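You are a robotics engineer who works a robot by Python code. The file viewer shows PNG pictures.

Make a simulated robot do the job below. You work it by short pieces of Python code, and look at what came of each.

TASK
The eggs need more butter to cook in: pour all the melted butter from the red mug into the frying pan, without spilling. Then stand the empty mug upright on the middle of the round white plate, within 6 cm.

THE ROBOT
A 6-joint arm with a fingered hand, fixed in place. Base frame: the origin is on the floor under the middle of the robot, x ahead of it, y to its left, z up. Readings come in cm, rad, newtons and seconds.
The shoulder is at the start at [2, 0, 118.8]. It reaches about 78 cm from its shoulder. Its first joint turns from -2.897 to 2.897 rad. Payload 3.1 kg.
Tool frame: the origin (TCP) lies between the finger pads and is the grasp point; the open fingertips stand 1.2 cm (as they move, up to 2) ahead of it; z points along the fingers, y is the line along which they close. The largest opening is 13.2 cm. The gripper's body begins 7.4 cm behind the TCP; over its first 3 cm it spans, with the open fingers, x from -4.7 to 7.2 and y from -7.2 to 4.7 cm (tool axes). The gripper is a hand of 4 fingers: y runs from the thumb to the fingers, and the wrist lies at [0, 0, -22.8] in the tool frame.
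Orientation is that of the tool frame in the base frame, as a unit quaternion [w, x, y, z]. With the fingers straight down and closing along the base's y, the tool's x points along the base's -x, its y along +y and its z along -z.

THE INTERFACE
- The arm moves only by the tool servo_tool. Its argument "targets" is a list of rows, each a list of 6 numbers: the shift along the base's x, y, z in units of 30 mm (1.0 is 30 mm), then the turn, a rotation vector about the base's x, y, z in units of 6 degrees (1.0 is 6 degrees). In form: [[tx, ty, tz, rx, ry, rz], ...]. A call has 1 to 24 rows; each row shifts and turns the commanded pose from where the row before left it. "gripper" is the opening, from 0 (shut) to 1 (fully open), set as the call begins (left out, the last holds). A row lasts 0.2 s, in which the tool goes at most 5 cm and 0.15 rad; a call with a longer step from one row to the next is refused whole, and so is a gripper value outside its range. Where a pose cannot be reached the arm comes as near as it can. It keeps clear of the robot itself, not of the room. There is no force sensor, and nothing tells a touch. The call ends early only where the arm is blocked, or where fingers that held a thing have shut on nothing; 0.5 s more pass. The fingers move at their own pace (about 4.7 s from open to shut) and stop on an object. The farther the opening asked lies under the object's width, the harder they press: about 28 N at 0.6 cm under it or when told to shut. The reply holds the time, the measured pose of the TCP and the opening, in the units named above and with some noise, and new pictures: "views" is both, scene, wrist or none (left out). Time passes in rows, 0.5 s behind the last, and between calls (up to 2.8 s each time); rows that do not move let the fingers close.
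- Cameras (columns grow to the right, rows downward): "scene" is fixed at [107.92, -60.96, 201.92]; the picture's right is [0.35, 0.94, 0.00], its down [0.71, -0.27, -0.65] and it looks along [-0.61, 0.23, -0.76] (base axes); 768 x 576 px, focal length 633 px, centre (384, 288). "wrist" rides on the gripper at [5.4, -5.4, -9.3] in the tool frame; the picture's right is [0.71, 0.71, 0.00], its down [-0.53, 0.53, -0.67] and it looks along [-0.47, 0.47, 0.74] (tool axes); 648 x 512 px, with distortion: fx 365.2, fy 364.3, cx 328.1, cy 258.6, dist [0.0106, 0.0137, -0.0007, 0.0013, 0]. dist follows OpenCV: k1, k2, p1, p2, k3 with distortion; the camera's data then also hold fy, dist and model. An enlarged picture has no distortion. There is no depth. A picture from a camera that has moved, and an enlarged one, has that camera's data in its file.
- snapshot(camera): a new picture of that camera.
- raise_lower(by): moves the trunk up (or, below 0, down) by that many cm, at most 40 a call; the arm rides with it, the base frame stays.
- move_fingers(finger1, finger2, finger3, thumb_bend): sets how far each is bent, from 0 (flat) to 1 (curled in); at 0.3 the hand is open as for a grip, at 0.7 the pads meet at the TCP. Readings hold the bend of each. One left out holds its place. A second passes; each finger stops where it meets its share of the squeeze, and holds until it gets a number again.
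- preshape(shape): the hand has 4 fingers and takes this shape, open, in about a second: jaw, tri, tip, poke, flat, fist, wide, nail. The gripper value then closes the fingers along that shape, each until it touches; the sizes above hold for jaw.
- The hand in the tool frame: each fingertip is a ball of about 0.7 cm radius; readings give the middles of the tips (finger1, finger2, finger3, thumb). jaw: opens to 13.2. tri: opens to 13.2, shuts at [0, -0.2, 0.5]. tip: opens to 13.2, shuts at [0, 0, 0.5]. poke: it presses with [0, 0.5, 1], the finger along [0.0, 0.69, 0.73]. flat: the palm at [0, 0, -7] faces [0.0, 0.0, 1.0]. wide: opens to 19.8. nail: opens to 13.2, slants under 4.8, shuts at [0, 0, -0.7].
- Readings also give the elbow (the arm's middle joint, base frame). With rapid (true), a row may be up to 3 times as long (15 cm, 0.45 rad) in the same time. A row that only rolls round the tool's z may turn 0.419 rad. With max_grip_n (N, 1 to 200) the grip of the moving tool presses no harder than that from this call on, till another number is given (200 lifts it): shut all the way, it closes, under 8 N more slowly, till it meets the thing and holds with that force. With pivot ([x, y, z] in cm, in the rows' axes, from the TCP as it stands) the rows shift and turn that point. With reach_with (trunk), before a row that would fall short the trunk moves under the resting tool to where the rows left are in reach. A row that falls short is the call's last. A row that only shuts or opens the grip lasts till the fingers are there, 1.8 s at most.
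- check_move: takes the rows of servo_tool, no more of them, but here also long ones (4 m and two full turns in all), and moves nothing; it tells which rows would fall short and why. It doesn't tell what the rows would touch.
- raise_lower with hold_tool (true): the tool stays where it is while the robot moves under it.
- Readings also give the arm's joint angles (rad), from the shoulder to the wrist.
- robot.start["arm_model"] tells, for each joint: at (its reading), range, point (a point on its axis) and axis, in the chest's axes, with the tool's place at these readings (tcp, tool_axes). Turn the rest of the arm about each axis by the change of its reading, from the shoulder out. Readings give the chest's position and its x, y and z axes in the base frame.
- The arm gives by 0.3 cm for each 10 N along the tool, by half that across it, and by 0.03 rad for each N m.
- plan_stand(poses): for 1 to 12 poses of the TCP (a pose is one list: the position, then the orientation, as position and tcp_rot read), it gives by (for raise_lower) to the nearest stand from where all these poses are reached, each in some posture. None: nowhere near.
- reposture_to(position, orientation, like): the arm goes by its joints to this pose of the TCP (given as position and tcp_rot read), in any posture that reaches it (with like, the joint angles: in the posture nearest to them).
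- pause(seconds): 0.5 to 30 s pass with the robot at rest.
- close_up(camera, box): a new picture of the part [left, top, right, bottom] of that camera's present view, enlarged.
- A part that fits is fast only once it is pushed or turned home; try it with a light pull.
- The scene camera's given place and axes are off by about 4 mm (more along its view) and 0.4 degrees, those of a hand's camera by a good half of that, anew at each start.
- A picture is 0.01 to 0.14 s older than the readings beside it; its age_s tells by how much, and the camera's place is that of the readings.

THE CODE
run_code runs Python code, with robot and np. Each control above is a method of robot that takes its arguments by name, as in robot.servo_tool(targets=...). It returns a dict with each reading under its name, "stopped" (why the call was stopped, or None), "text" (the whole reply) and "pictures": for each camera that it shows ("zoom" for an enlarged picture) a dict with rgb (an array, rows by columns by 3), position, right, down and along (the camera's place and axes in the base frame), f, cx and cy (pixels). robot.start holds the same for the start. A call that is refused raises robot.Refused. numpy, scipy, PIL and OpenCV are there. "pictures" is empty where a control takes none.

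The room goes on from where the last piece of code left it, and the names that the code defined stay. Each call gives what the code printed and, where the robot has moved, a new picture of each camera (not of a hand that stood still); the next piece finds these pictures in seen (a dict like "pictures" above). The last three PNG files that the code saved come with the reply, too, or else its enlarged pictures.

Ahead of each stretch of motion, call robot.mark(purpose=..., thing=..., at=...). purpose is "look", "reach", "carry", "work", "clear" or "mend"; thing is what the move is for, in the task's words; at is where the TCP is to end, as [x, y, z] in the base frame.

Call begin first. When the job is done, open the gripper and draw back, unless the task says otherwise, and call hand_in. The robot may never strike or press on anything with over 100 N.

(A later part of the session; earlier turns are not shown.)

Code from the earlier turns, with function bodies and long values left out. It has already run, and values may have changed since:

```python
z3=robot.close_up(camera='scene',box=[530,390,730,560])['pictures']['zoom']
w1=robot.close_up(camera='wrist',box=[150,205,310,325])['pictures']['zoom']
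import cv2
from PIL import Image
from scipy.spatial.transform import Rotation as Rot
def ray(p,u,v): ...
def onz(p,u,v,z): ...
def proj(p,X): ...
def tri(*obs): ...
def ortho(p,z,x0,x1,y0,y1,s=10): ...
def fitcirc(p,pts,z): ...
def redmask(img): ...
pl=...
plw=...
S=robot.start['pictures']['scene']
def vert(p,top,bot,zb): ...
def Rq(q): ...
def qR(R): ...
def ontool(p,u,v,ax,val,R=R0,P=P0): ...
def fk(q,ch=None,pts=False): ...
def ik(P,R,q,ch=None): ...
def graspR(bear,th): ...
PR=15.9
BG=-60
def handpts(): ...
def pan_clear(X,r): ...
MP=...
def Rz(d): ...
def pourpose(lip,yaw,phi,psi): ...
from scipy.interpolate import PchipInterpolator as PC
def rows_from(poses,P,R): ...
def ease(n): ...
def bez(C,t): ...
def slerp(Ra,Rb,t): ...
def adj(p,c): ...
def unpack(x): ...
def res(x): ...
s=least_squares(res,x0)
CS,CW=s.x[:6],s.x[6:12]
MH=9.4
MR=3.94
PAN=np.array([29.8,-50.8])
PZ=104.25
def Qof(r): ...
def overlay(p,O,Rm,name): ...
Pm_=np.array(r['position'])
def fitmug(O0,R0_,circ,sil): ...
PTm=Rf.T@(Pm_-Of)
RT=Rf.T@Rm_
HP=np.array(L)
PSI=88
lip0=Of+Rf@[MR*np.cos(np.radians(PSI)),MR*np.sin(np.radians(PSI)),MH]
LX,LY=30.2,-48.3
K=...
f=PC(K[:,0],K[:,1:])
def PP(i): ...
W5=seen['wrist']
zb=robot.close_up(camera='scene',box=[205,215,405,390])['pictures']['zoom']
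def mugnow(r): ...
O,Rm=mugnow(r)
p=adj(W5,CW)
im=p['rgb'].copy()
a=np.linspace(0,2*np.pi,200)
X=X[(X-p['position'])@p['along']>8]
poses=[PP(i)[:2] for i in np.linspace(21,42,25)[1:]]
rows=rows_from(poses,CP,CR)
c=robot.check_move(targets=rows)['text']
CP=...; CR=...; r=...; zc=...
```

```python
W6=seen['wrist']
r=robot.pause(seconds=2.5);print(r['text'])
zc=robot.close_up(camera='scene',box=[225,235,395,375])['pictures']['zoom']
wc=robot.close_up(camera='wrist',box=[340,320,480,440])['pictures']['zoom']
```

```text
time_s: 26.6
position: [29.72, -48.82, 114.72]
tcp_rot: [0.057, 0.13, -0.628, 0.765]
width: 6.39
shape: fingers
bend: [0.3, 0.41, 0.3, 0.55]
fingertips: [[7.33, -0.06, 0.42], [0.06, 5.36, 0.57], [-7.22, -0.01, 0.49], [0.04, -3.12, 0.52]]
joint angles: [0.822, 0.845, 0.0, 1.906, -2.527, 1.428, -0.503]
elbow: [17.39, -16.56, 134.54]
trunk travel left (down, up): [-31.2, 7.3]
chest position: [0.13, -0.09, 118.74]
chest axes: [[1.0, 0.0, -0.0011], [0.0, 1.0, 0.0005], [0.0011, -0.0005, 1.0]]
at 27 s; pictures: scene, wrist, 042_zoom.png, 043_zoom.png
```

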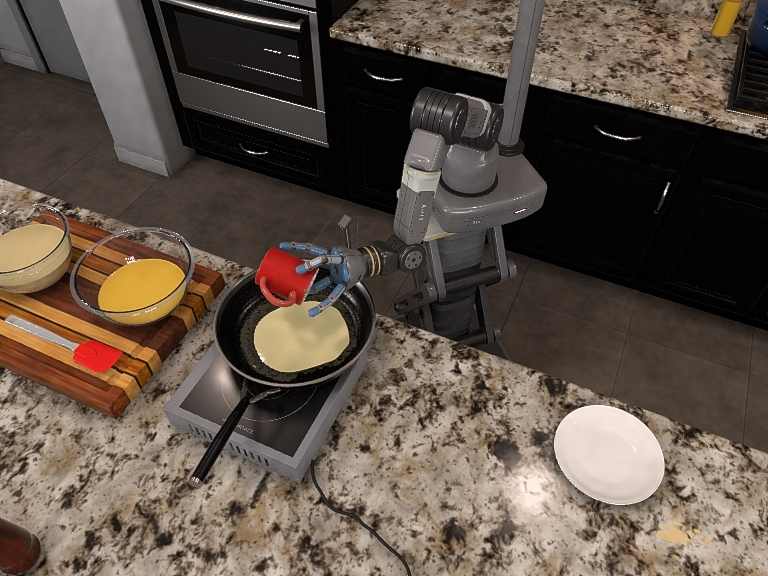

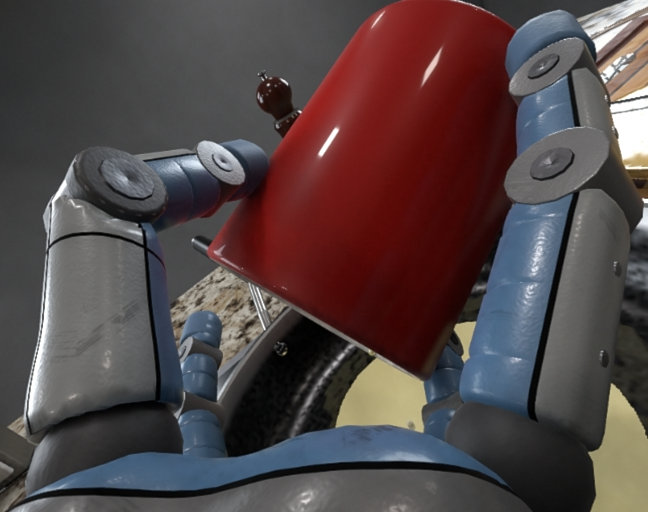

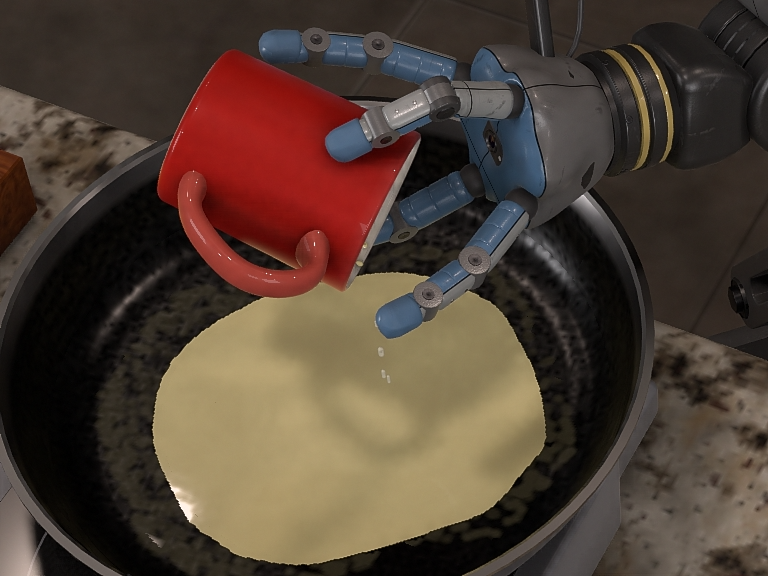

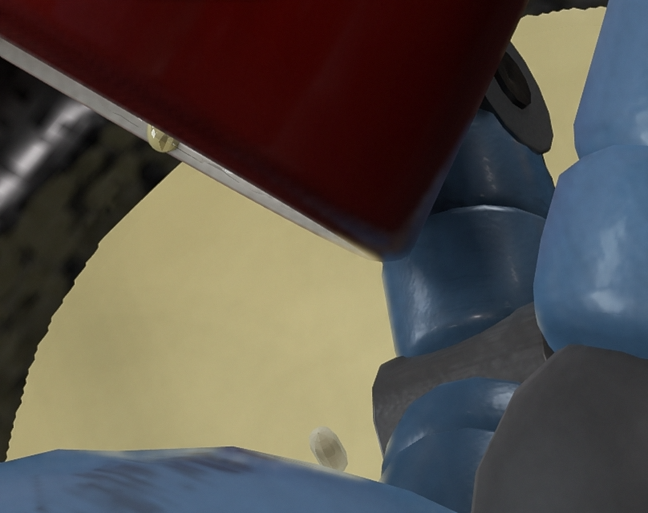

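```python
r=robot.pause(seconds=4);print(r['time_s'],r['fingertips'])
zc=robot.close_up(camera='scene',box=[225,235,395,375])['pictures']['zoom']
wc=robot.close_up(camera='wrist',box=[340,320,480,440])['pictures']['zoom']
```

```text
30.9 [[7.33, -0.06, 0.42], [0.06, 5.36, 0.57], [-7.22, -0.01, 0.49], [0.04, -3.12, 0.52]]
at 31 s; pictures: scene, wrist, 046_zoom.png, 047_zoom.png
```

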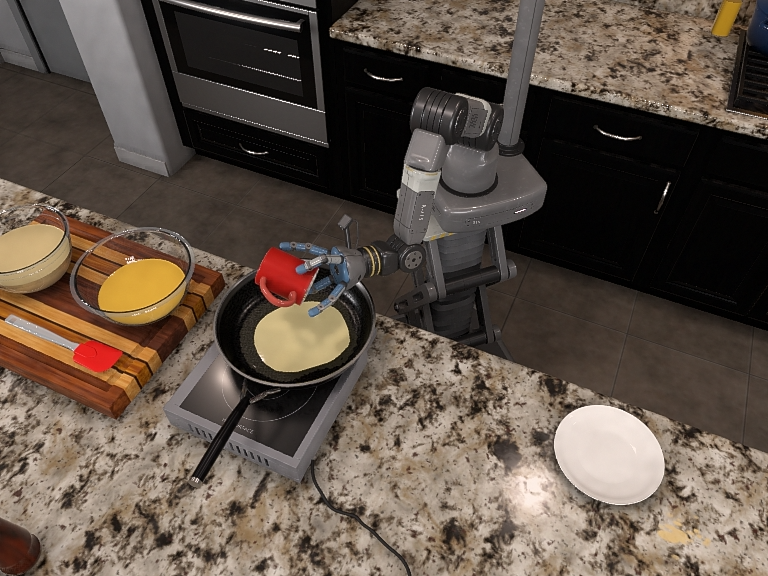

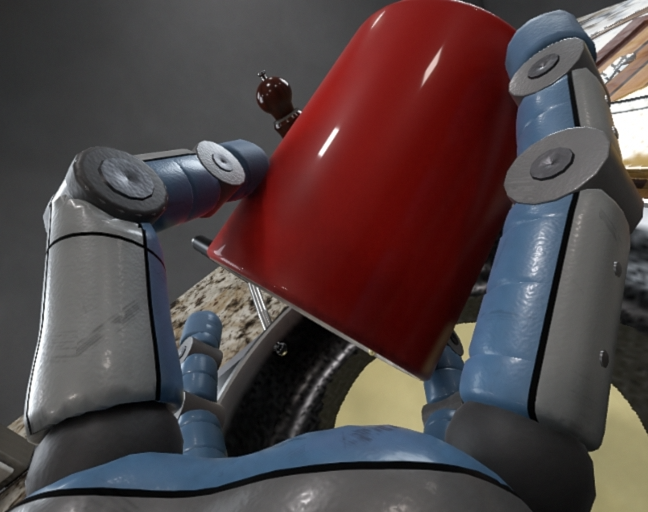

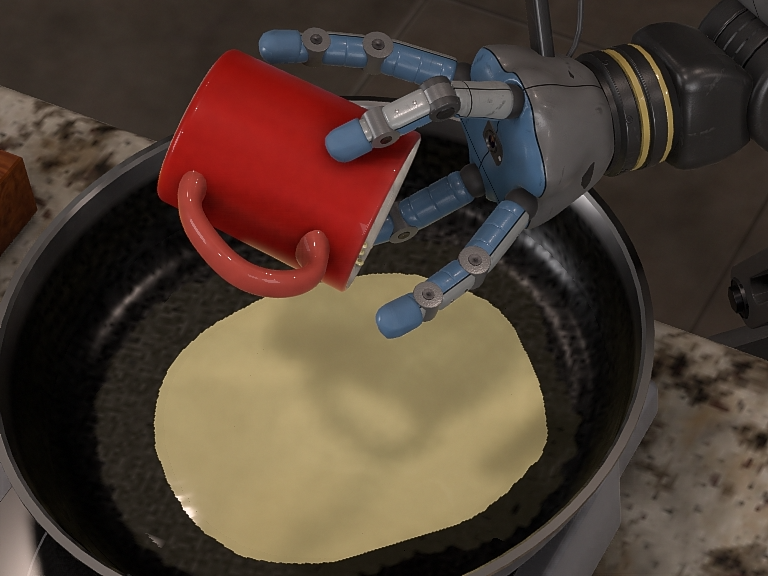

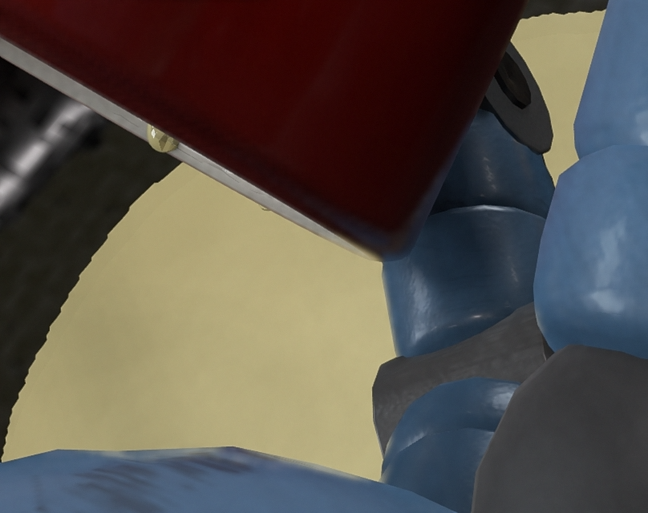

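```python
ims=[robot.close_up(camera='scene',box=[265,275,345,335])['pictures']['zoom']['rgb'][100:540,260:520] for i in range(4)]
Image.fromarray(np.hstack(ims)).save('o1.png')
C0=s.x[12:18]
for z in (93,93.5,94,94.5): print(z,fitcirc(adj(z3,CS),pl,z)[0].round(2),fitcirc(adj(w1,CW+C0),plw,z)[0].round(2))
def enh(im,lo,hi): return np.clip((im.astype(float).mean(2)-lo)/(hi-lo)*255,0,255).astype(np.uint8)
Image.fromarray(enh(z3['rgb'],175,210)).save('o2.png');Image.fromarray(enh(w1['rgb'],170,210)).save('o3.png')
```

```text
93 [72.06 -3.5   9.96] [72.91 -3.45 10.  ]
93.5 [72.22 -3.76  9.92] [72.43 -3.64  9.91]
94 [72.39 -4.02  9.87] [71.96 -3.83  9.81]
94.5 [72.55 -4.29  9.82] [71.49 -4.02  9.72]
at 31 s; pictures: o1.png, o2.png, o3.png
```

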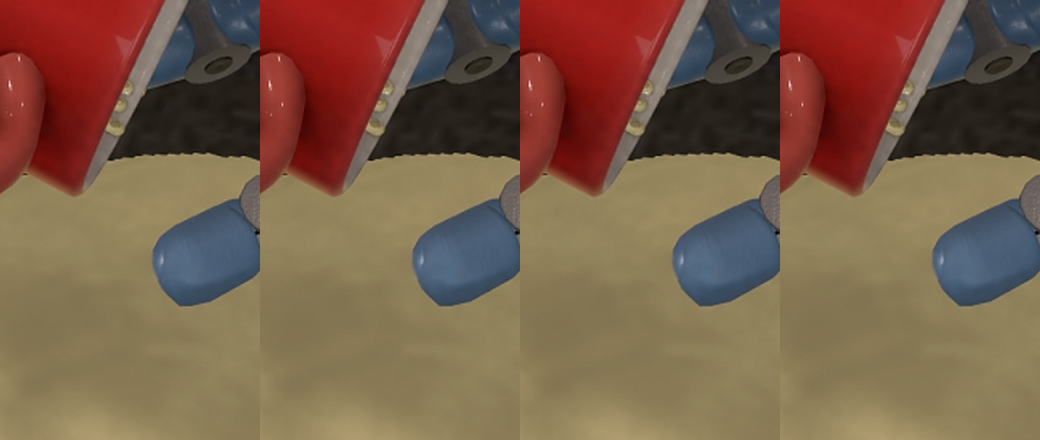

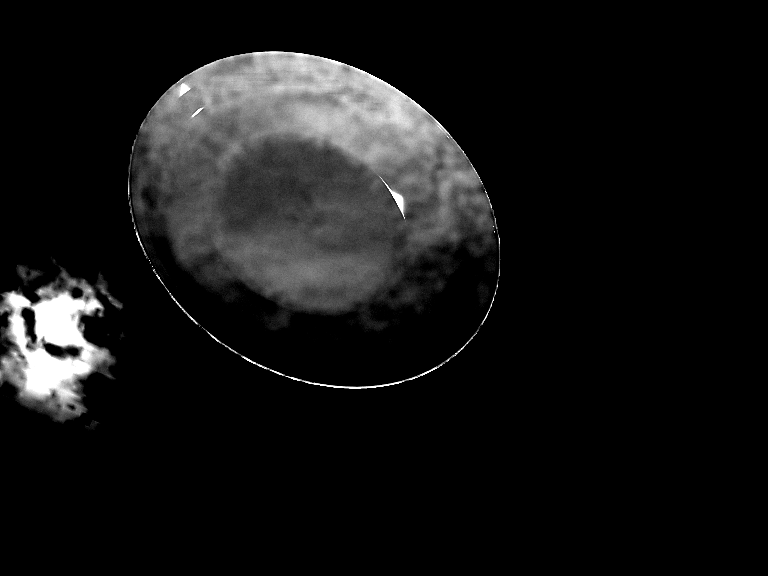

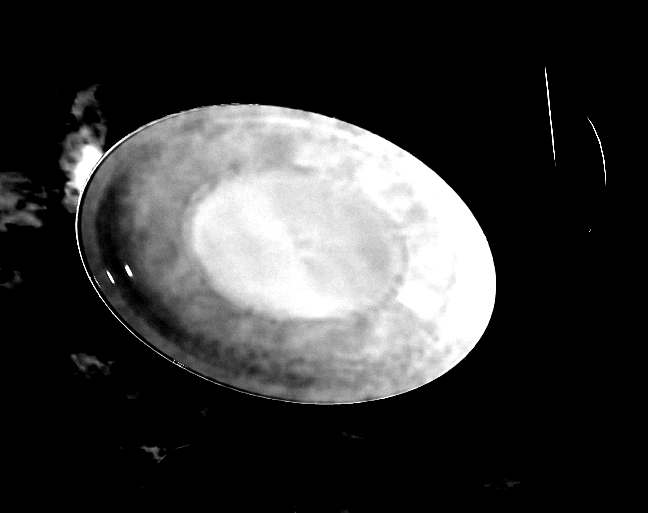

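```python
PLATE=np.array([72.28,-3.77])
fs=[(218,200),(232,158),(285,136),(340,147),(385,184),(407,235),(385,290),(335,312),(275,298),(232,255)]
fw=[(189,230),(210,190),(270,170),(340,183),(390,220),(404,260),(375,303),(315,319),(245,305),(205,272)]
for z in (92,92.3,92.6,92.9): print(z,fitcirc(adj(z3,CS),fs,z)[0].round(2),fitcirc(adj(w1,CW+C0),fw,z)[0].round(2))
K2=np.array([[0,LX,LY,109.3,-42,110],[.35,LX+.3,LY+.2,110,-50,84],[.7,LX+1.5,LY+1,113,-57,56],[1,LX+3.5,LY+2.5,115.8,-61,32]])
f2=PC(K2[:,0],K2[:,1:]);poses=[];q=Qof(r)
for t in ease(16):
    k=f2(t);P,R,O_,Rm=pourpose(k[:3],k[3],k[4],PSI);poses.append((P,R));q,e=ik(P,R,q)
    print(P.round(1),q.round(2),pan_clear(P+HP[:,:3]@R.T,HP[:,3]).round(1),pan_clear(O_+MP@Rm.T,0).round(1))
rows=rows_from(poses,CP,CR);print(np.linalg.norm(np.array(rows)[:,3:],axis=1).max()*6)
c=robot.check_move(targets=rows)['text'];print(c)
if c.startswith('every row'):
    robot.mark(purpose='carry',thing='empty red mug, turned back upright on its way to the plate',at=[float(x) for x in poses[-1][0]])
    r=robot.servo_tool(targets=rows);CP,CR=poses[-1]
    print(r['text'],CP)
    u,v=proj(S,CP)
    zc=robot.close_up(camera='scene',box=[int(u-55),int(v-38),int(u+65),int(v+52)])['pictures']['zoom']
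```

```text
92 [72.23 -3.35  5.17] [72.51 -3.64  5.09]
92.3 [72.33 -3.51  5.15] [72.23 -3.75  5.06]
92.6 [72.43 -3.67  5.14] [71.95 -3.86  5.03]
92.9 [72.52 -3.82  5.13] [71.68 -3.97  5.  ]
[ 29.7 -48.8 114.7] [ 0.81  0.85  1.89 -2.5   1.42 -0.5 ] 4.2 10.9
[ 29.5 -49.  114.7] [ 0.81  0.84  1.89 -2.47  1.39 -0.49] 4.6 10.9
[ 29.3 -49.2 114.7] [ 0.8   0.81  1.88 -2.42  1.34 -0.47] 5.1 11.0
[ 29.  -49.4 114.6] [ 0.8   0.79  1.87 -2.36  1.27 -0.45] 5.8 10.6
[ 28.7 -49.6 114.6] [ 0.79  0.75  1.86 -2.29  1.19 -0.43] 6.6 10.1
[ 28.3 -49.8 114.6] [ 0.79  0.72  1.85 -2.21  1.11 -0.41] 7.4 9.6
[ 27.9 -50.  114.6] [ 0.8   0.68  1.83 -2.13  1.02 -0.4 ] 8.3 9.2
[ 27.7 -50.  114.9] [ 0.8   0.63  1.81 -2.03  0.92 -0.4 ] 9.4 9.2
[ 27.6 -50.  115.3] [ 0.81  0.59  1.79 -1.92  0.83 -0.41] 9.8 9.3
[ 27.6 -49.8 115.6] [ 0.82  0.55  1.77 -1.81  0.75 -0.42] 9.7 9.4
[ 27.7 -49.5 115.8] [ 0.84  0.52  1.76 -1.71  0.68 -0.43] 9.7 9.2
[ 28.  -49.2 115.9] [ 0.85  0.49  1.75 -1.61  0.62 -0.44] 9.7 9.2
[ 28.3 -48.8 116.1] [ 0.85  0.47  1.74 -1.53  0.57 -0.45] 9.8 9.2
[ 28.6 -48.5 116.2] [ 0.86  0.46  1.74 -1.46  0.53 -0.46] 9.8 9.3
[ 28.8 -48.3 116.2] [ 0.87  0.45  1.74 -1.42  0.51 -0.47] 9.9 9.4
[ 28.9 -48.3 116.3] [ 0.87  0.45  1.74 -1.41  0.5  -0.47] 9.9 9.4
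7.772141944332532
every row is in reach
fingertips at the last pose, as now bent (base frame): [[24.1, -45.9, 111.3], [32.9, -46.5, 113.2], [33.6, -51.4, 120.7], [26.6, -50.0, 117.6]]
time_s: 34.5
position: [28.76, -48.22, 116.4]
tcp_rot: [0.225, 0.348, 0.813, -0.409]
width: 6.39
shape: fingers
bend: [0.3, 0.41, 0.3, 0.55]
fingertips: [[7.33, -0.06, 0.42], [0.01, 5.4, 0.62], [-7.22, -0.01, 0.49], [0.04, -3.12, 0.52]]
joint angles: [0.873, 0.433, 0.0, 1.758, -1.435, 0.489, -0.449]
elbow: [11.54, -11.21, 142.19]
joints allow a turn about the tool's z of: [3.491, -2.443]
trunk travel left (down, up): [-31.2, 7.3]
chest position: [0.1, -0.07, 118.74]
chest axes: [[1.0, 0.0, -0.0008], [0.0, 1.0, 0.0003], [0.0008, -0.0003, 1.0]] [ 28.86188165 -48.25206145 116.27161698]
at 35 s; pictures: scene, wrist, 055_zoom.png
```

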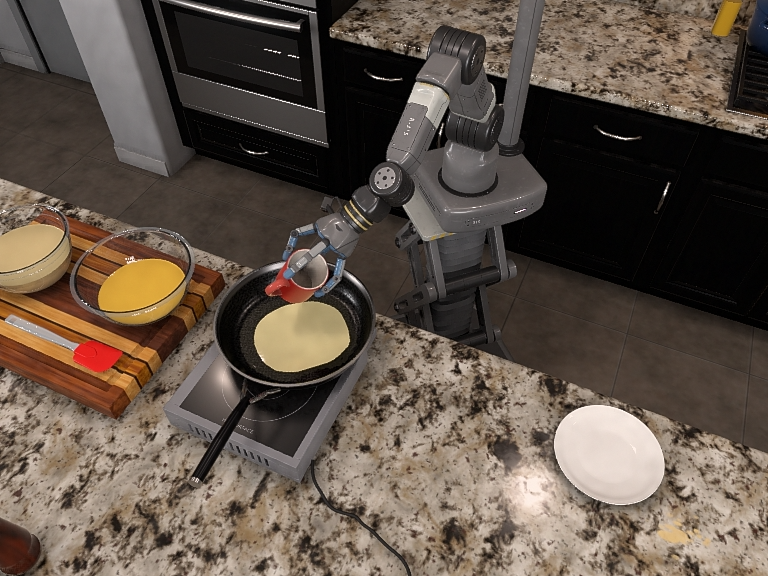

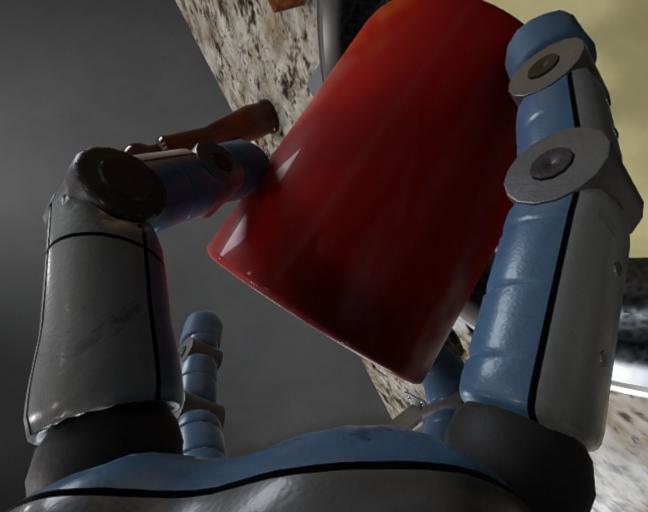

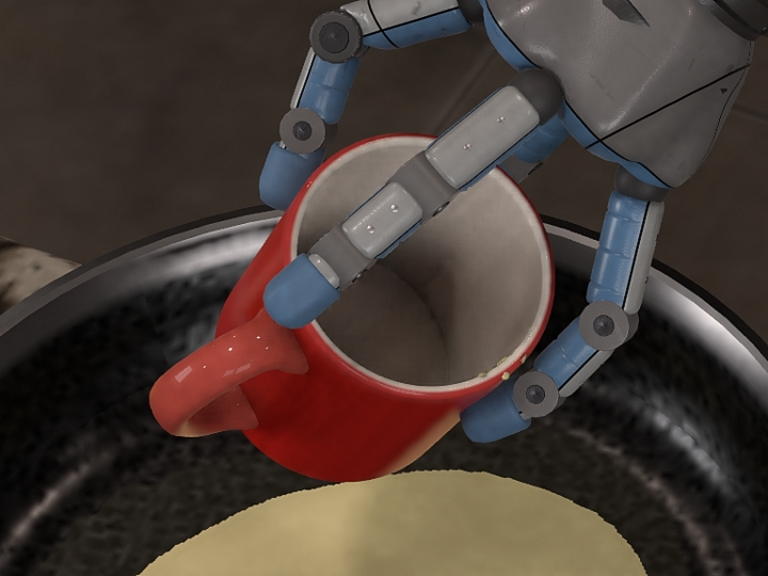

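```python
ZP=92.35;BP=-15
_,_,Os,_=pourpose(K2[-1,1:4],K2[-1,4],K2[-1,5],PSI)
def basepose(O,yaw,phi):
    _,R,_,Rm=pourpose([0,0,0],yaw,phi,PSI);return O+Rm@PTm,R,Rm
Oe=np.r_[PLATE,ZP+3.5]
ctrl=[Os,Os+[16,11,2],np.r_[PLATE-[5,7],112],Oe]
tt=np.linspace(0,1,400);pp=np.array([bez(ctrl,t) for t in tt]);sl=np.r_[0,np.cumsum(np.linalg.norm(np.diff(pp,axis=0),axis=1))];sl/=sl[-1]
poses=[];q=Qof(r)
for t in ease(24):
    O_=bez(ctrl,np.interp(t,sl,tt));P,R,Rm=basepose(O_,-61+(BP+61)*t**1.5,32*max(0,1-t/.6)**1.5);poses.append((P,R));q,e=ik(P,R,q)
    print(P.round(1),q.round(2),pan_clear(P+HP[:,:3]@R.T,HP[:,3]).round(1),pan_clear(O_+MP@Rm.T,0).round(1))
rows=rows_from(poses,CP,CR);print(np.linalg.norm(np.array(rows)[:,:3],axis=1).max()*3,np.linalg.norm(np.array(rows)[:,3:],axis=1).max()*6)
c=robot.check_move(targets=rows)['text'];print(c)
print(robot.check_move(targets=rows_from(poses[1::2]+[basepose(np.r_[PLATE,ZP-.3],BP,0)[:2]],CP,CR))['text'])
ok=min(pan_clear(P+HP[:,:3]@R.T,HP[:,3]) for P,R in poses)>3
if c.startswith('every row') and ok:
    robot.mark(purpose='carry',thing='empty red mug, to the middle of the round white plate',at=[float(x) for x in poses[-1][0]-[0,0,3.5]])
    r=robot.servo_tool(targets=rows);CP,CR=poses[-1]
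    print(r['text'],CP)
    zc=robot.close_up(camera='scene',box=[540,375,720,510])['pictures']['zoom']
```

```text
[ 29.1 -48.1 116.3] [ 0.86  0.44  1.74 -1.4   0.5  -0.48] 10.0 9.5
[ 29.8 -47.5 116.5] [ 0.85  0.44  1.73 -1.36  0.5  -0.49] 10.1 9.6
[ 30.9 -46.7 116.7] [ 0.82  0.43  1.73 -1.32  0.5  -0.49] 10.1 9.9
[ 32.4 -45.5 117. ] [ 0.79  0.42  1.73 -1.27  0.5  -0.5 ] 9.8 9.2
[ 34.1 -44.  117.3] [ 0.75  0.4   1.73 -1.22  0.5  -0.5 ] 8.9 7.5
[ 36.2 -42.1 117.5] [ 0.71  0.39  1.73 -1.16  0.49 -0.5 ] 7.8 5.9
[ 38.4 -40.1 117.7] [ 0.66  0.38  1.73 -1.11  0.48 -0.49] 6.9 5.4
[ 40.8 -37.8 117.8] [ 0.61  0.38  1.72 -1.07  0.46 -0.47] 7.0 6.3
[ 43.3 -35.2 117.8] [ 0.55  0.38  1.71 -1.03  0.45 -0.45] 8.3 7.1
[ 46.  -32.6 117.6] [ 0.49  0.39  1.7  -1.    0.43 -0.43] 10.7 8.3
[ 48.8 -29.8 117.3] [ 0.43  0.42  1.67 -0.98  0.41 -0.41] 13.7 10.9
[ 51.6 -27.  116.9] [ 0.37  0.45  1.64 -0.96  0.39 -0.39] 17.0 14.4
[ 54.5 -24.  116.3] [ 0.31  0.5   1.58 -0.94  0.38 -0.39] 19.3 18.1
[ 57.4 -21.1 115.5] [ 0.25  0.56  1.51 -0.92  0.38 -0.4 ] 21.3 22.0
[ 60.1 -18.1 114.5] [ 0.19  0.64  1.42 -0.89  0.39 -0.43] 23.6 25.9
[ 62.7 -15.4 113.3] [ 0.14  0.72  1.33 -0.85  0.4  -0.47] 25.8 29.5
[ 65.  -12.8 111.9] [ 0.1   0.8   1.23 -0.81  0.4  -0.52] 27.9 32.9
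[ 67.1 -10.5 110.3] [ 0.07  0.89  1.12 -0.76  0.39 -0.59] 29.7 35.9
[ 68.7  -8.6 108.6] [ 0.05  0.97  1.03 -0.71  0.39 -0.65] 31.4 38.5
[ 70.   -7.1 106.9] [ 0.03  1.05  0.94 -0.66  0.38 -0.72] 32.6 40.5
[ 71.   -5.9 105.3] [ 0.02  1.12  0.86 -0.61  0.37 -0.78] 33.6 41.9
[ 71.6  -5.2 104. ] [ 0.01  1.17  0.81 -0.57  0.36 -0.84] 34.2 42.9
[ 71.9  -4.8 103.1] [ 0.01  1.21  0.77 -0.54  0.36 -0.87] 34.5 43.4
[ 72.   -4.6 102.8] [ 0.01  1.22  0.76 -0.53  0.35 -0.88] 34.6 43.5
4.212845408863773 3.9410466071560655
every row is in reach
fingertips at the last pose, as now bent (base frame): [[67.9, -3.4, 96.9], [73.9, 0.5, 102.5], [76.8, -6.0, 108.1], [71.6, -7.7, 102.4]]
every row is in reach
fingertips at the last pose, as now bent (base frame): [[67.9, -3.4, 93.1], [73.9, 0.4, 98.7], [76.8, -6.1, 104.2], [71.6, -7.7, 98.6]]
time_s: 40.4
position: [72.01, -4.54, 102.9]
tcp_rot: [0.424, 0.123, 0.896, -0.047]
width: 6.39
shape: fingers
bend: [0.3, 0.41, 0.3, 0.55]
fingertips: [[7.33, -0.06, 0.42], [0.01, 5.4, 0.62], [-7.22, -0.01, 0.49], [0.04, -3.12, 0.52]]
joint angles: [0.007, 1.189, 0.0, 0.817, -0.614, 0.325, -0.799]
elbow: [28.71, -0.02, 125.98]
joints allow a turn about the tool's z of: [3.84, -2.094]
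trunk travel left (down, up): [-31.2, 7.3]
chest position: [0.17, 0.09, 118.64]
chest axes: [[1.0, 0.0, -0.0021], [0.0, 1.0, -0.0007], [0.0021, 0.0007, 1.0]] [ 72.00287062  -4.63657884 102.77566775]
at 40 s; pictures: scene, wrist, 060_zoom.png
```

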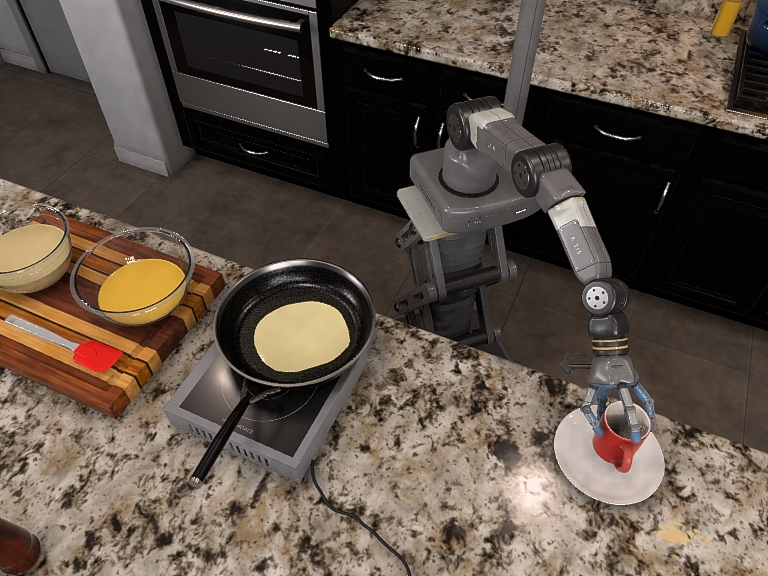

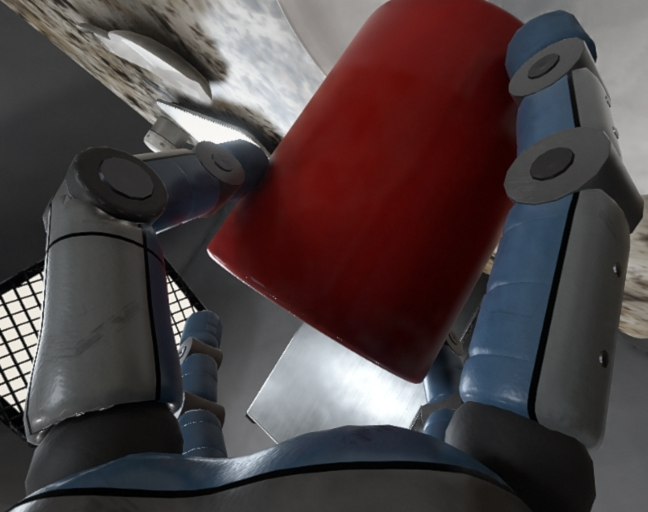

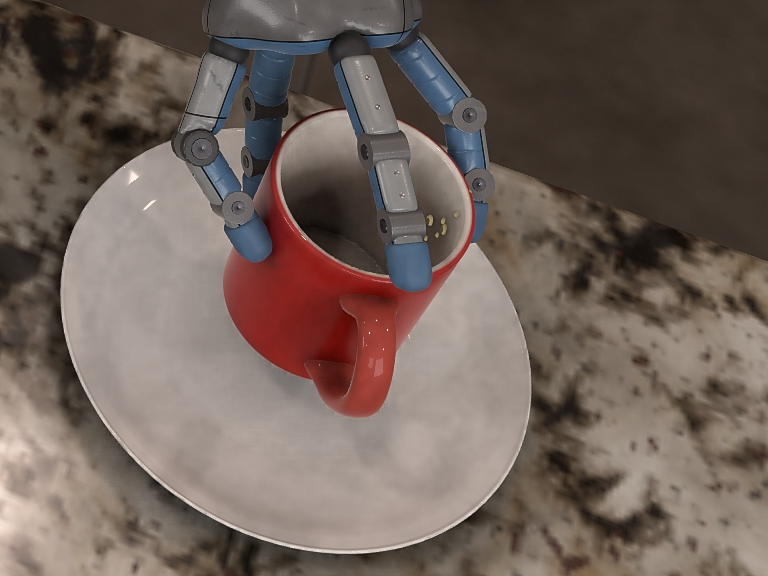

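```python
W7=seen['wrist'];O,Rm=mugnow(r)
A=adj(zc,CS);B=adj(W7,CW)
Of,Rf,e=fitmug(O,Rm,[(A,MH,3.79,[(276,170),(285,135),(310,116),(335,109),(420,133),(452,163),(472,215),(462,252),(385,280),(340,265),(295,223)]),(A,.4,3.83,[(224,290),(232,322),(258,353),(300,376)]),(B,MH,3.85,[(220,266),(300,319),(400,377)]),(B,.4,3.83,[(372,14),(388,2),(497,6),(520,20)])],[(B,[(211,243),(300,120),(355,38),(424,374),(465,295),(502,220)])])
print(O,Of,Rz(-BP)@Rm[:,2],Rz(-BP)@Rf[:,2],e.round(2))
a=np.linspace(0,2*np.pi,150)
for p,n in ((A,'o1.png'),(B,'o2.png')):
    im=p['rgb'].copy();X=np.c_[PLATE[0]+9.9*np.cos(a),PLATE[1]+9.9*np.sin(a),np.full(150,93.65)];X=X[(X-p['position'])@p['along']>8]
    for u,v in proj(p,X): cv2.circle(im,(int(u),int(v)),1,(0,0,255),-1)
    p=dict(p);p['rgb']=im;overlay(p,Of,Rf,n)
```

```text
[72.36309427 -3.71430909 95.97279332] [72.14923302 -3.43496461 95.7889391 ] [-0.01174976  0.00284509  0.99992692] [-0.00233911 -0.01234469  0.99992107] [ 0.   -0.16 -0.12 -0.08  0.07  0.06 -0.01 -0.1  -0.07 -0.01  0.11  0.03
 -0.1  -0.08 -0.03 -0.1  -0.06  0.01  0.08  0.09 -0.07 -0.08 -0.07 -0.18
 -0.15 -0.01 -0.13 -0.3 ]
at 40 s; pictures: o1.png, o2.png
```

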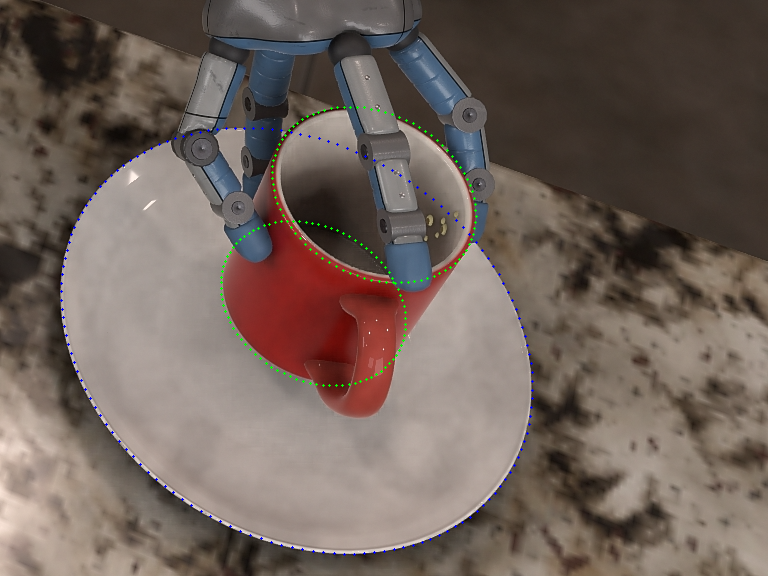

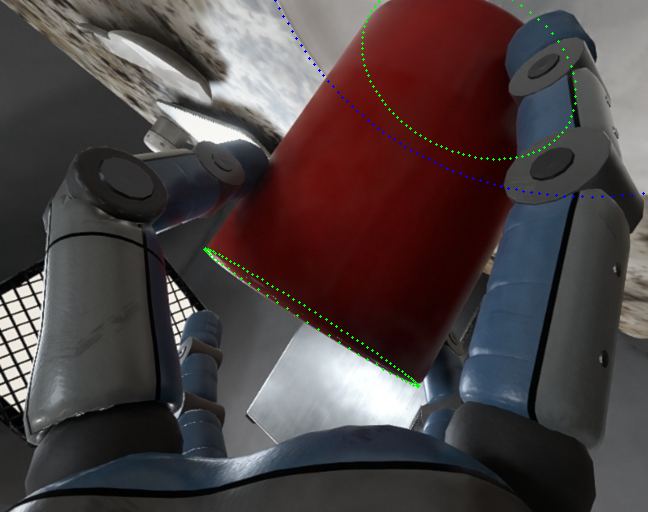

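```python
PD=CP+[0.05,-0.2,-3.65]
poses=[(CP+(PD-CP)*t,CR) for t in (.15,.42,.68,.85,.95,1)]
robot.mark(purpose='carry',thing='empty red mug, onto the middle of the round white plate',at=[float(x) for x in PD])
r=robot.servo_tool(targets=rows_from(poses,CP,CR));CP=PD
print(r['text'],CP)
zc=robot.close_up(camera='scene',box=[540,375,720,510])['pictures']['zoom']
```

```text
time_s: 41.9
position: [72.01, -4.77, 99.41]
tcp_rot: [0.424, 0.123, 0.896, -0.047]
width: 6.39
shape: fingers
bend: [0.3, 0.41, 0.3, 0.55]
fingertips: [[7.33, -0.06, 0.42], [0.01, 5.4, 0.62], [-7.22, -0.01, 0.49], [0.04, -3.12, 0.52]]
joint angles: [0.01, 1.276, 0.0, 0.775, -0.7, 0.283, -0.712]
elbow: [29.15, -0.03, 123.6]
joints allow a turn about the tool's z of: [3.665, -2.269]
trunk travel left (down, up): [-31.2, 7.3]
chest position: [0.15, 0.09, 118.64]
chest axes: [[1.0, 0.0, -0.0019], [0.0, 1.0, -0.0007], [0.0019, 0.0007, 1.0]] [72.05287062 -4.83657884 99.12566775]
at 42 s; pictures: scene, wrist, 063_zoom.png
```

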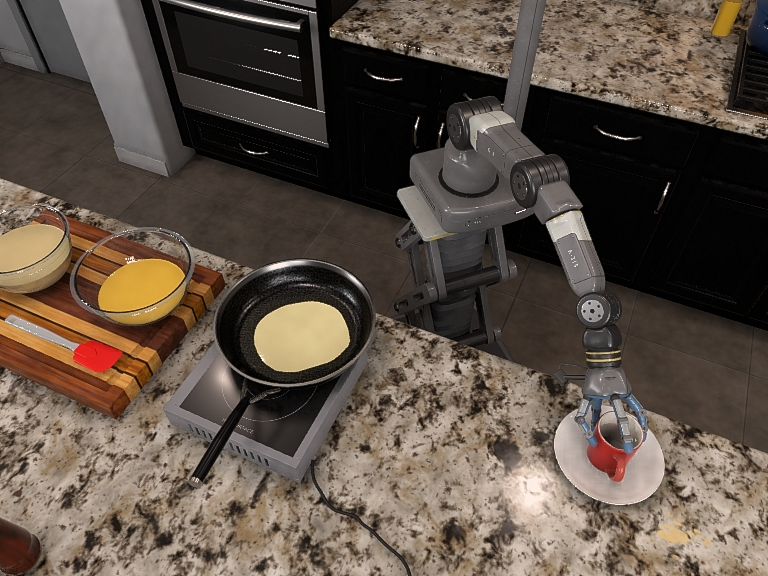

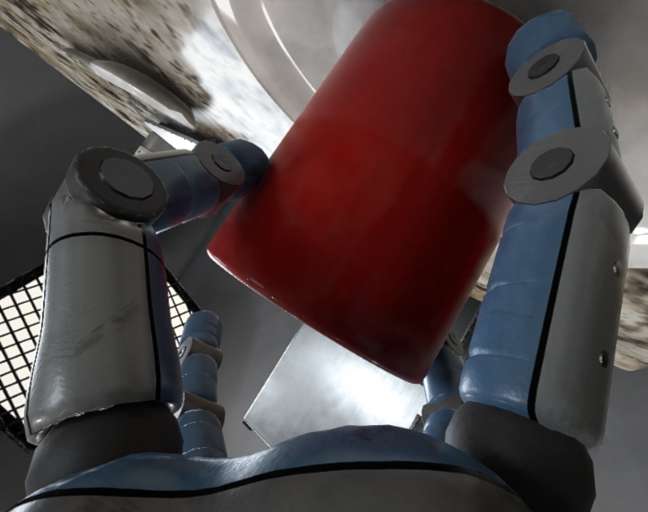

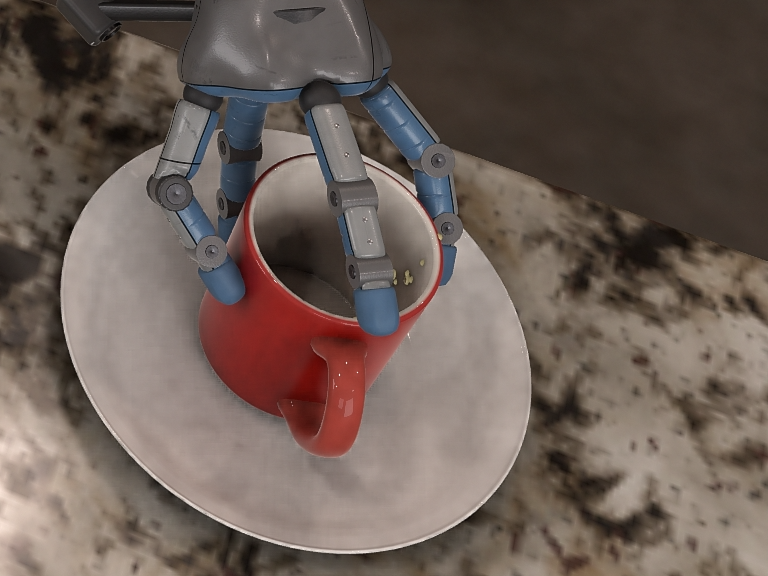

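```python
W8=seen['wrist']
m7,m8=redmask(W7['rgb']),redmask(W8['rgb'])
for v in (5,20,60,120,220,300,350): print(v,[(np.flatnonzero(m[v,190:540])[[0,-1]]+190) for m in (m7,m8)])
for u in (230,300,380,410): print(u,[np.flatnonzero(m[:420,u])[-1] for m in (m7,m8)])
print(W7['position'],W8['position'])
a=robot.close_up(camera='scene',box=[570,420,660,490])
```

```text
5 [array([386, 493]), array([390, 474])]
20 [array([375, 517]), array([377, 481])]
60 [array([342, 487]), array([346, 476])]
120 [array([299, 463]), array([298, 465])]
220 [array([225, 503]), array([225, 491])]
300 [array([273, 284]), array([271, 288])]
Traceback (most recent call last):
  File "code31", line 4, in <module>
    for v in (5,20,60,120,220,300,350): print(v,[(np.flatnonzero(m[v,190:540])[[0,-1]]+190) for m in (m7,m8)])
                                                  ~~~~~~~~~~~~~~~~~~~~~~~~~~~~^^^^^^^^
IndexError: index 0 is out of bounds for axis 0 with size 0
at 42 s; pictures: none, as the robot has not moved
```

```python
from scipy.ndimage import map_coordinates,gaussian_filter1d
def edge(im,c,n):
    n=np.array(n,float);n/=np.linalg.norm(n);t=np.arange(-8,8,.1);o=[]
    for k in range(-3,4):
        P=np.array(c)+np.outer(t,n)+k*np.array([-n[1],n[0]]);o.append(map_coordinates(im[...,1].astype(float),[P[:,1],P[:,0]],order=1))
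    g=gaussian_filter1d(np.mean(o,0),6,order=1);return round(t[np.abs(g).argmax()],1)
for c,n in (((350,47),(-.82,-.57)),((215,238),(-.82,-.57)),((280,309),(-.5,.86)),((370,361),(-.5,.86)),((416,382),(.2,1)),((505,11),(.5,-.86)),((380,7),(-.6,-.8))):
    print(c,edge(W7['rgb'],c,n),edge(W8['rgb'],c,n))
print(W7['position'],W8['position'])
a=robot.close_up(camera='scene',box=[560,415,670,495])
```

```text
(350, 47) 2.5 2.6
(215, 238) 0.9 1.0
(280, 309) -3.1 -2.1
(370, 361) 0.2 1.2
(416, 382) 1.1 1.4
(505, 11) 0.6 -0.3
(380, 7) 0.8 6.9
[ 60.36  -6.96 104.53] [ 60.44  -7.3  100.94]
at 42 s; pictures: 065_zoom.png
```

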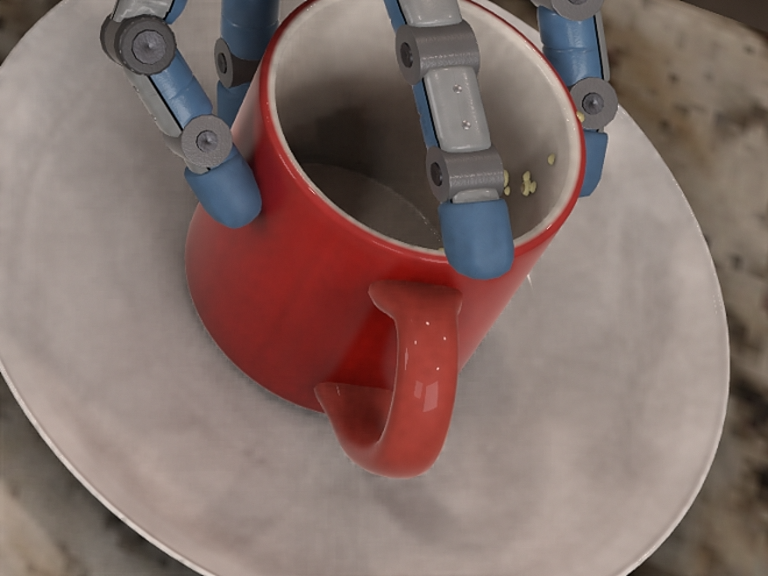

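```python
PE=CP-13*CR[:,2]+[0,0,9]
robot.mark(purpose='clear',thing='red mug',at=[float(x) for x in PE])
r=robot.move_fingers(finger2=0.3,thumb_bend=0.3)
print(r['text'])
q=Qof(r)
RE=Rz(-6)@Rot.from_rotvec(CR[:,1]*np.radians(8)).as_matrix()@CR
poses=[(bez([CP,CP-8*CR[:,2]+[0,0,1],PE],t),slerp(CR,RE,t*t)) for t in ease(10)]
for P,R in poses:
    q,e=ik(P,R,q);print(P.round(1),R[:,2].round(2),q.round(2))
rows=rows_from(poses,CP,CR);print(robot.check_move(targets=rows)['text'])
```

```text
time_s: 43.1
position: [72.07, -4.73, 99.19]
tcp_rot: [0.423, 0.124, 0.896, -0.047]
width: 8.32
shape: fingers
bend: [0.3, 0.32, 0.3, 0.33]
fingertips: [[7.33, -0.06, 0.42], [0.0, 6.96, 0.71], [-7.22, -0.01, 0.49], [-0.02, -6.69, 0.58]]
joint angles: [0.01, 1.279, 0.0, 0.773, -0.696, 0.284, -0.716]
elbow: [29.15, -0.03, 123.6]
trunk travel left (down, up): [-31.2, 7.3]
chest position: [0.12, 0.09, 118.64]
chest axes: [[1.0, 0.0, -0.0017], [0.0, 1.0, -0.0007], [0.0017, 0.0007, 1.0]]
[71.7 -4.8 99.5] [ 0.74 -0.18 -0.65] [ 0.01  1.27  0.77 -0.64  0.29 -0.77]
[ 70.8  -4.5 100.5] [ 0.74 -0.18 -0.65] [ 0.01  1.2   0.89 -0.74  0.27 -0.67]
[ 69.6  -4.2 102. ] [ 0.74 -0.18 -0.65] [ 0.    1.1   1.02 -0.84  0.25 -0.56]
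[ 68.1  -3.9 104.1] [ 0.73 -0.19 -0.66] [-0.01  1.    1.14 -0.87  0.26 -0.52]
[ 66.7  -3.5 106.6] [ 0.72 -0.19 -0.67] [-0.02  0.9   1.22 -0.81  0.29 -0.56]
[ 65.3  -3.2 109.2] [ 0.7  -0.2  -0.69] [-0.03  0.81  1.27 -0.7   0.35 -0.65]
[ 64.1  -2.9 111.9] [ 0.67 -0.21 -0.71] [-0.04  0.74  1.28 -0.6   0.43 -0.74]
[ 63.2  -2.7 114.2] [ 0.65 -0.22 -0.73] [-0.05  0.69  1.27 -0.52  0.52 -0.8 ]
[ 62.6  -2.5 115.9] [ 0.64 -0.22 -0.74] [-0.05  0.66  1.24 -0.47  0.59 -0.84]
[ 62.4  -2.5 116.5] [ 0.63 -0.22 -0.75] [-0.06  0.65  1.23 -0.46  0.62 -0.86]
every row is in reach
fingertips at the last pose, as now bent (base frame): [[57.7, -0.5, 111.3], [65.3, 3.8, 116.2], [67.6, -4.6, 121.0], [60.4, -8.7, 116.0]]
at 43 s; pictures: scene, wrist
```

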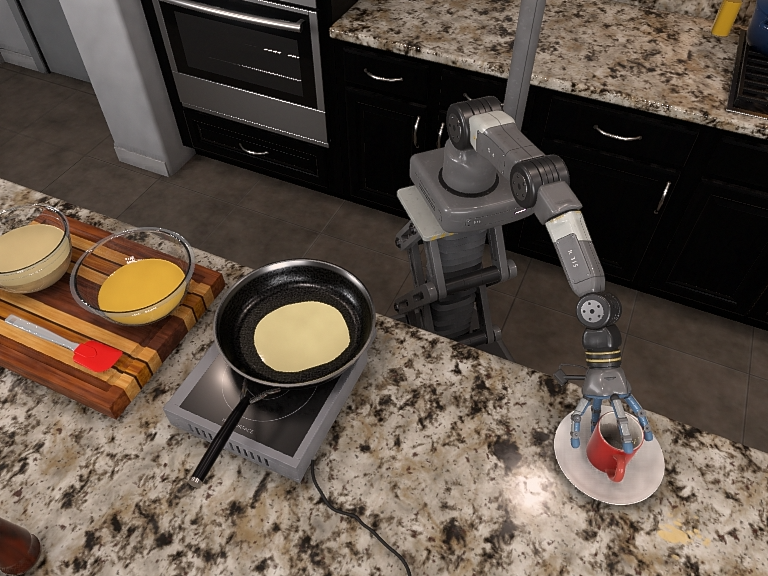

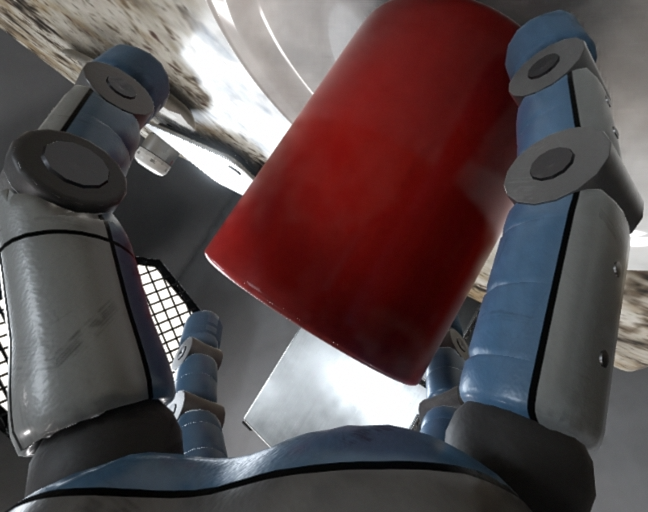

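```python
r=robot.servo_tool(targets=rows,gripper=1.0);print(r['text'])
za=robot.close_up(camera='scene',box=[530,390,730,560])['pictures']['zoom']
zb=robot.close_up(camera='scene',box=[150,240,430,500])['pictures']['zoom']
zc=robot.close_up(camera='scene',box=[350,300,600,490])['pictures']['zoom']
```

```text
time_s: 45.6
position: [62.36, -2.45, 116.71]
tcp_rot: [0.357, 0.174, 0.916, -0.053]
width: 13.2
shape: jaw
bend: [0.3, 0.3, 0.3, 0.3]
fingertips: [[7.33, -0.06, 0.42], [0.0, 7.26, 0.52], [-7.22, -0.01, 0.49], [-0.01, -7.27, 0.47]]
joint angles: [-0.056, 0.634, 0.0, 1.253, -0.468, 0.606, -0.843]
elbow: [20.83, 1.15, 138.63]
joints allow a turn about the tool's z of: [3.84, -2.094]
trunk travel left (down, up): [-31.2, 7.3]
chest position: [0.22, 0.13, 118.71]
chest axes: [[1.0, 0.0, -0.0014], [0.0, 1.0, -0.0008], [0.0014, 0.0008, 1.0]]
at 46 s; pictures: scene, wrist, 070_zoom.png, 071_zoom.png, 072_zoom.png
```

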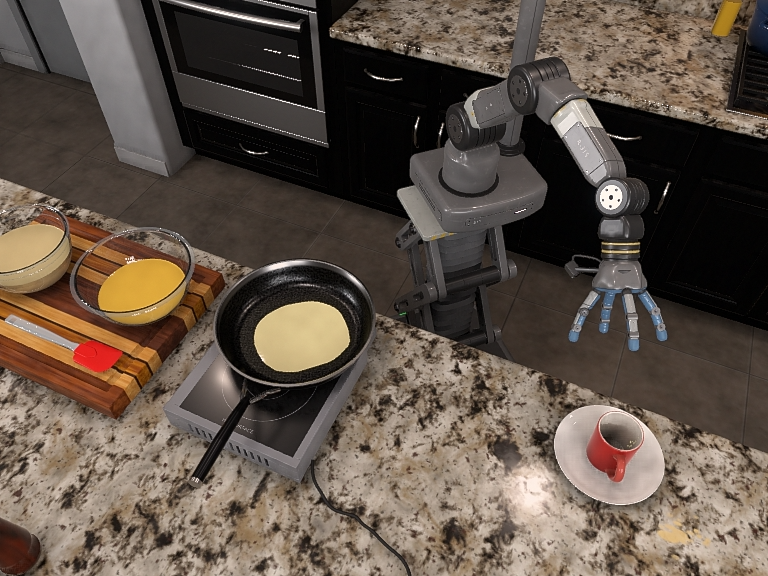

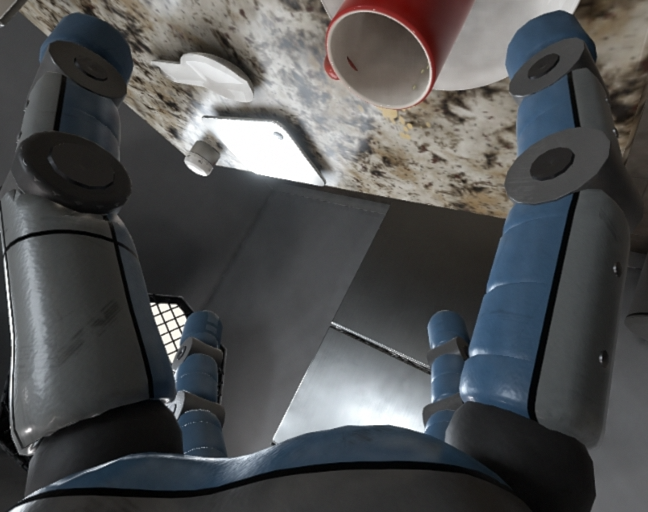

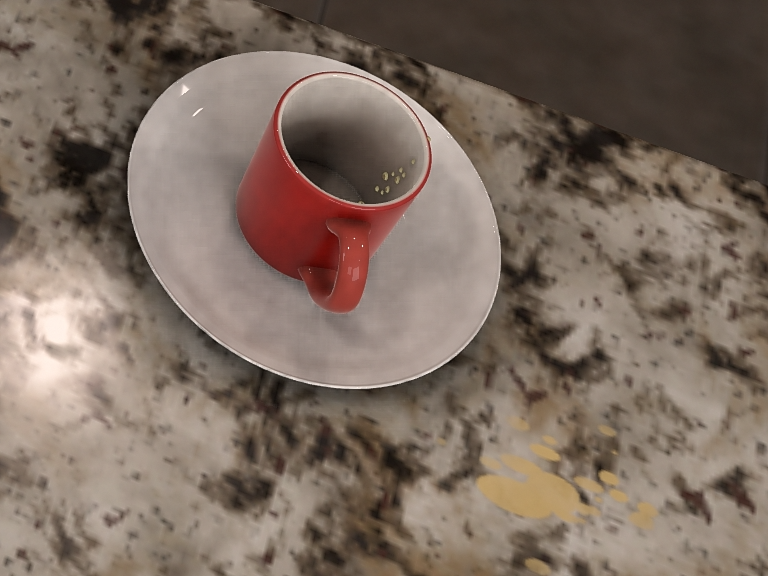

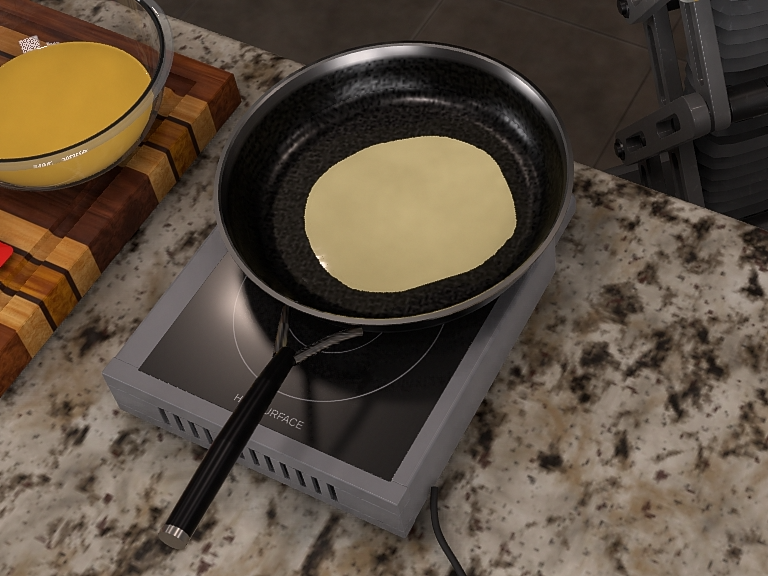

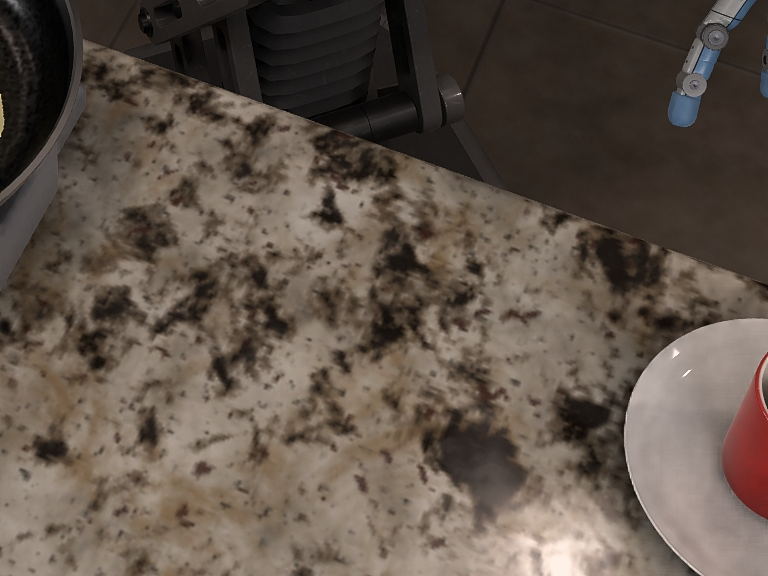

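```python
c,e=fitcirc(adj(za,CS),[(277,120),(290,88),(335,73),(385,88),(420,122),(430,160),(415,192),(372,208),(325,197),(290,163)],ZP+MH)
print(c,e,np.linalg.norm(c[:2]-PLATE))
```

```text
[72.23630854 -3.85149618  3.84706958] 0.06962952284585588 0.09246929549035797
at 46 s; pictures: none, as the robot has not moved
```

Request:
hand_in()

```text
Handed in.
```

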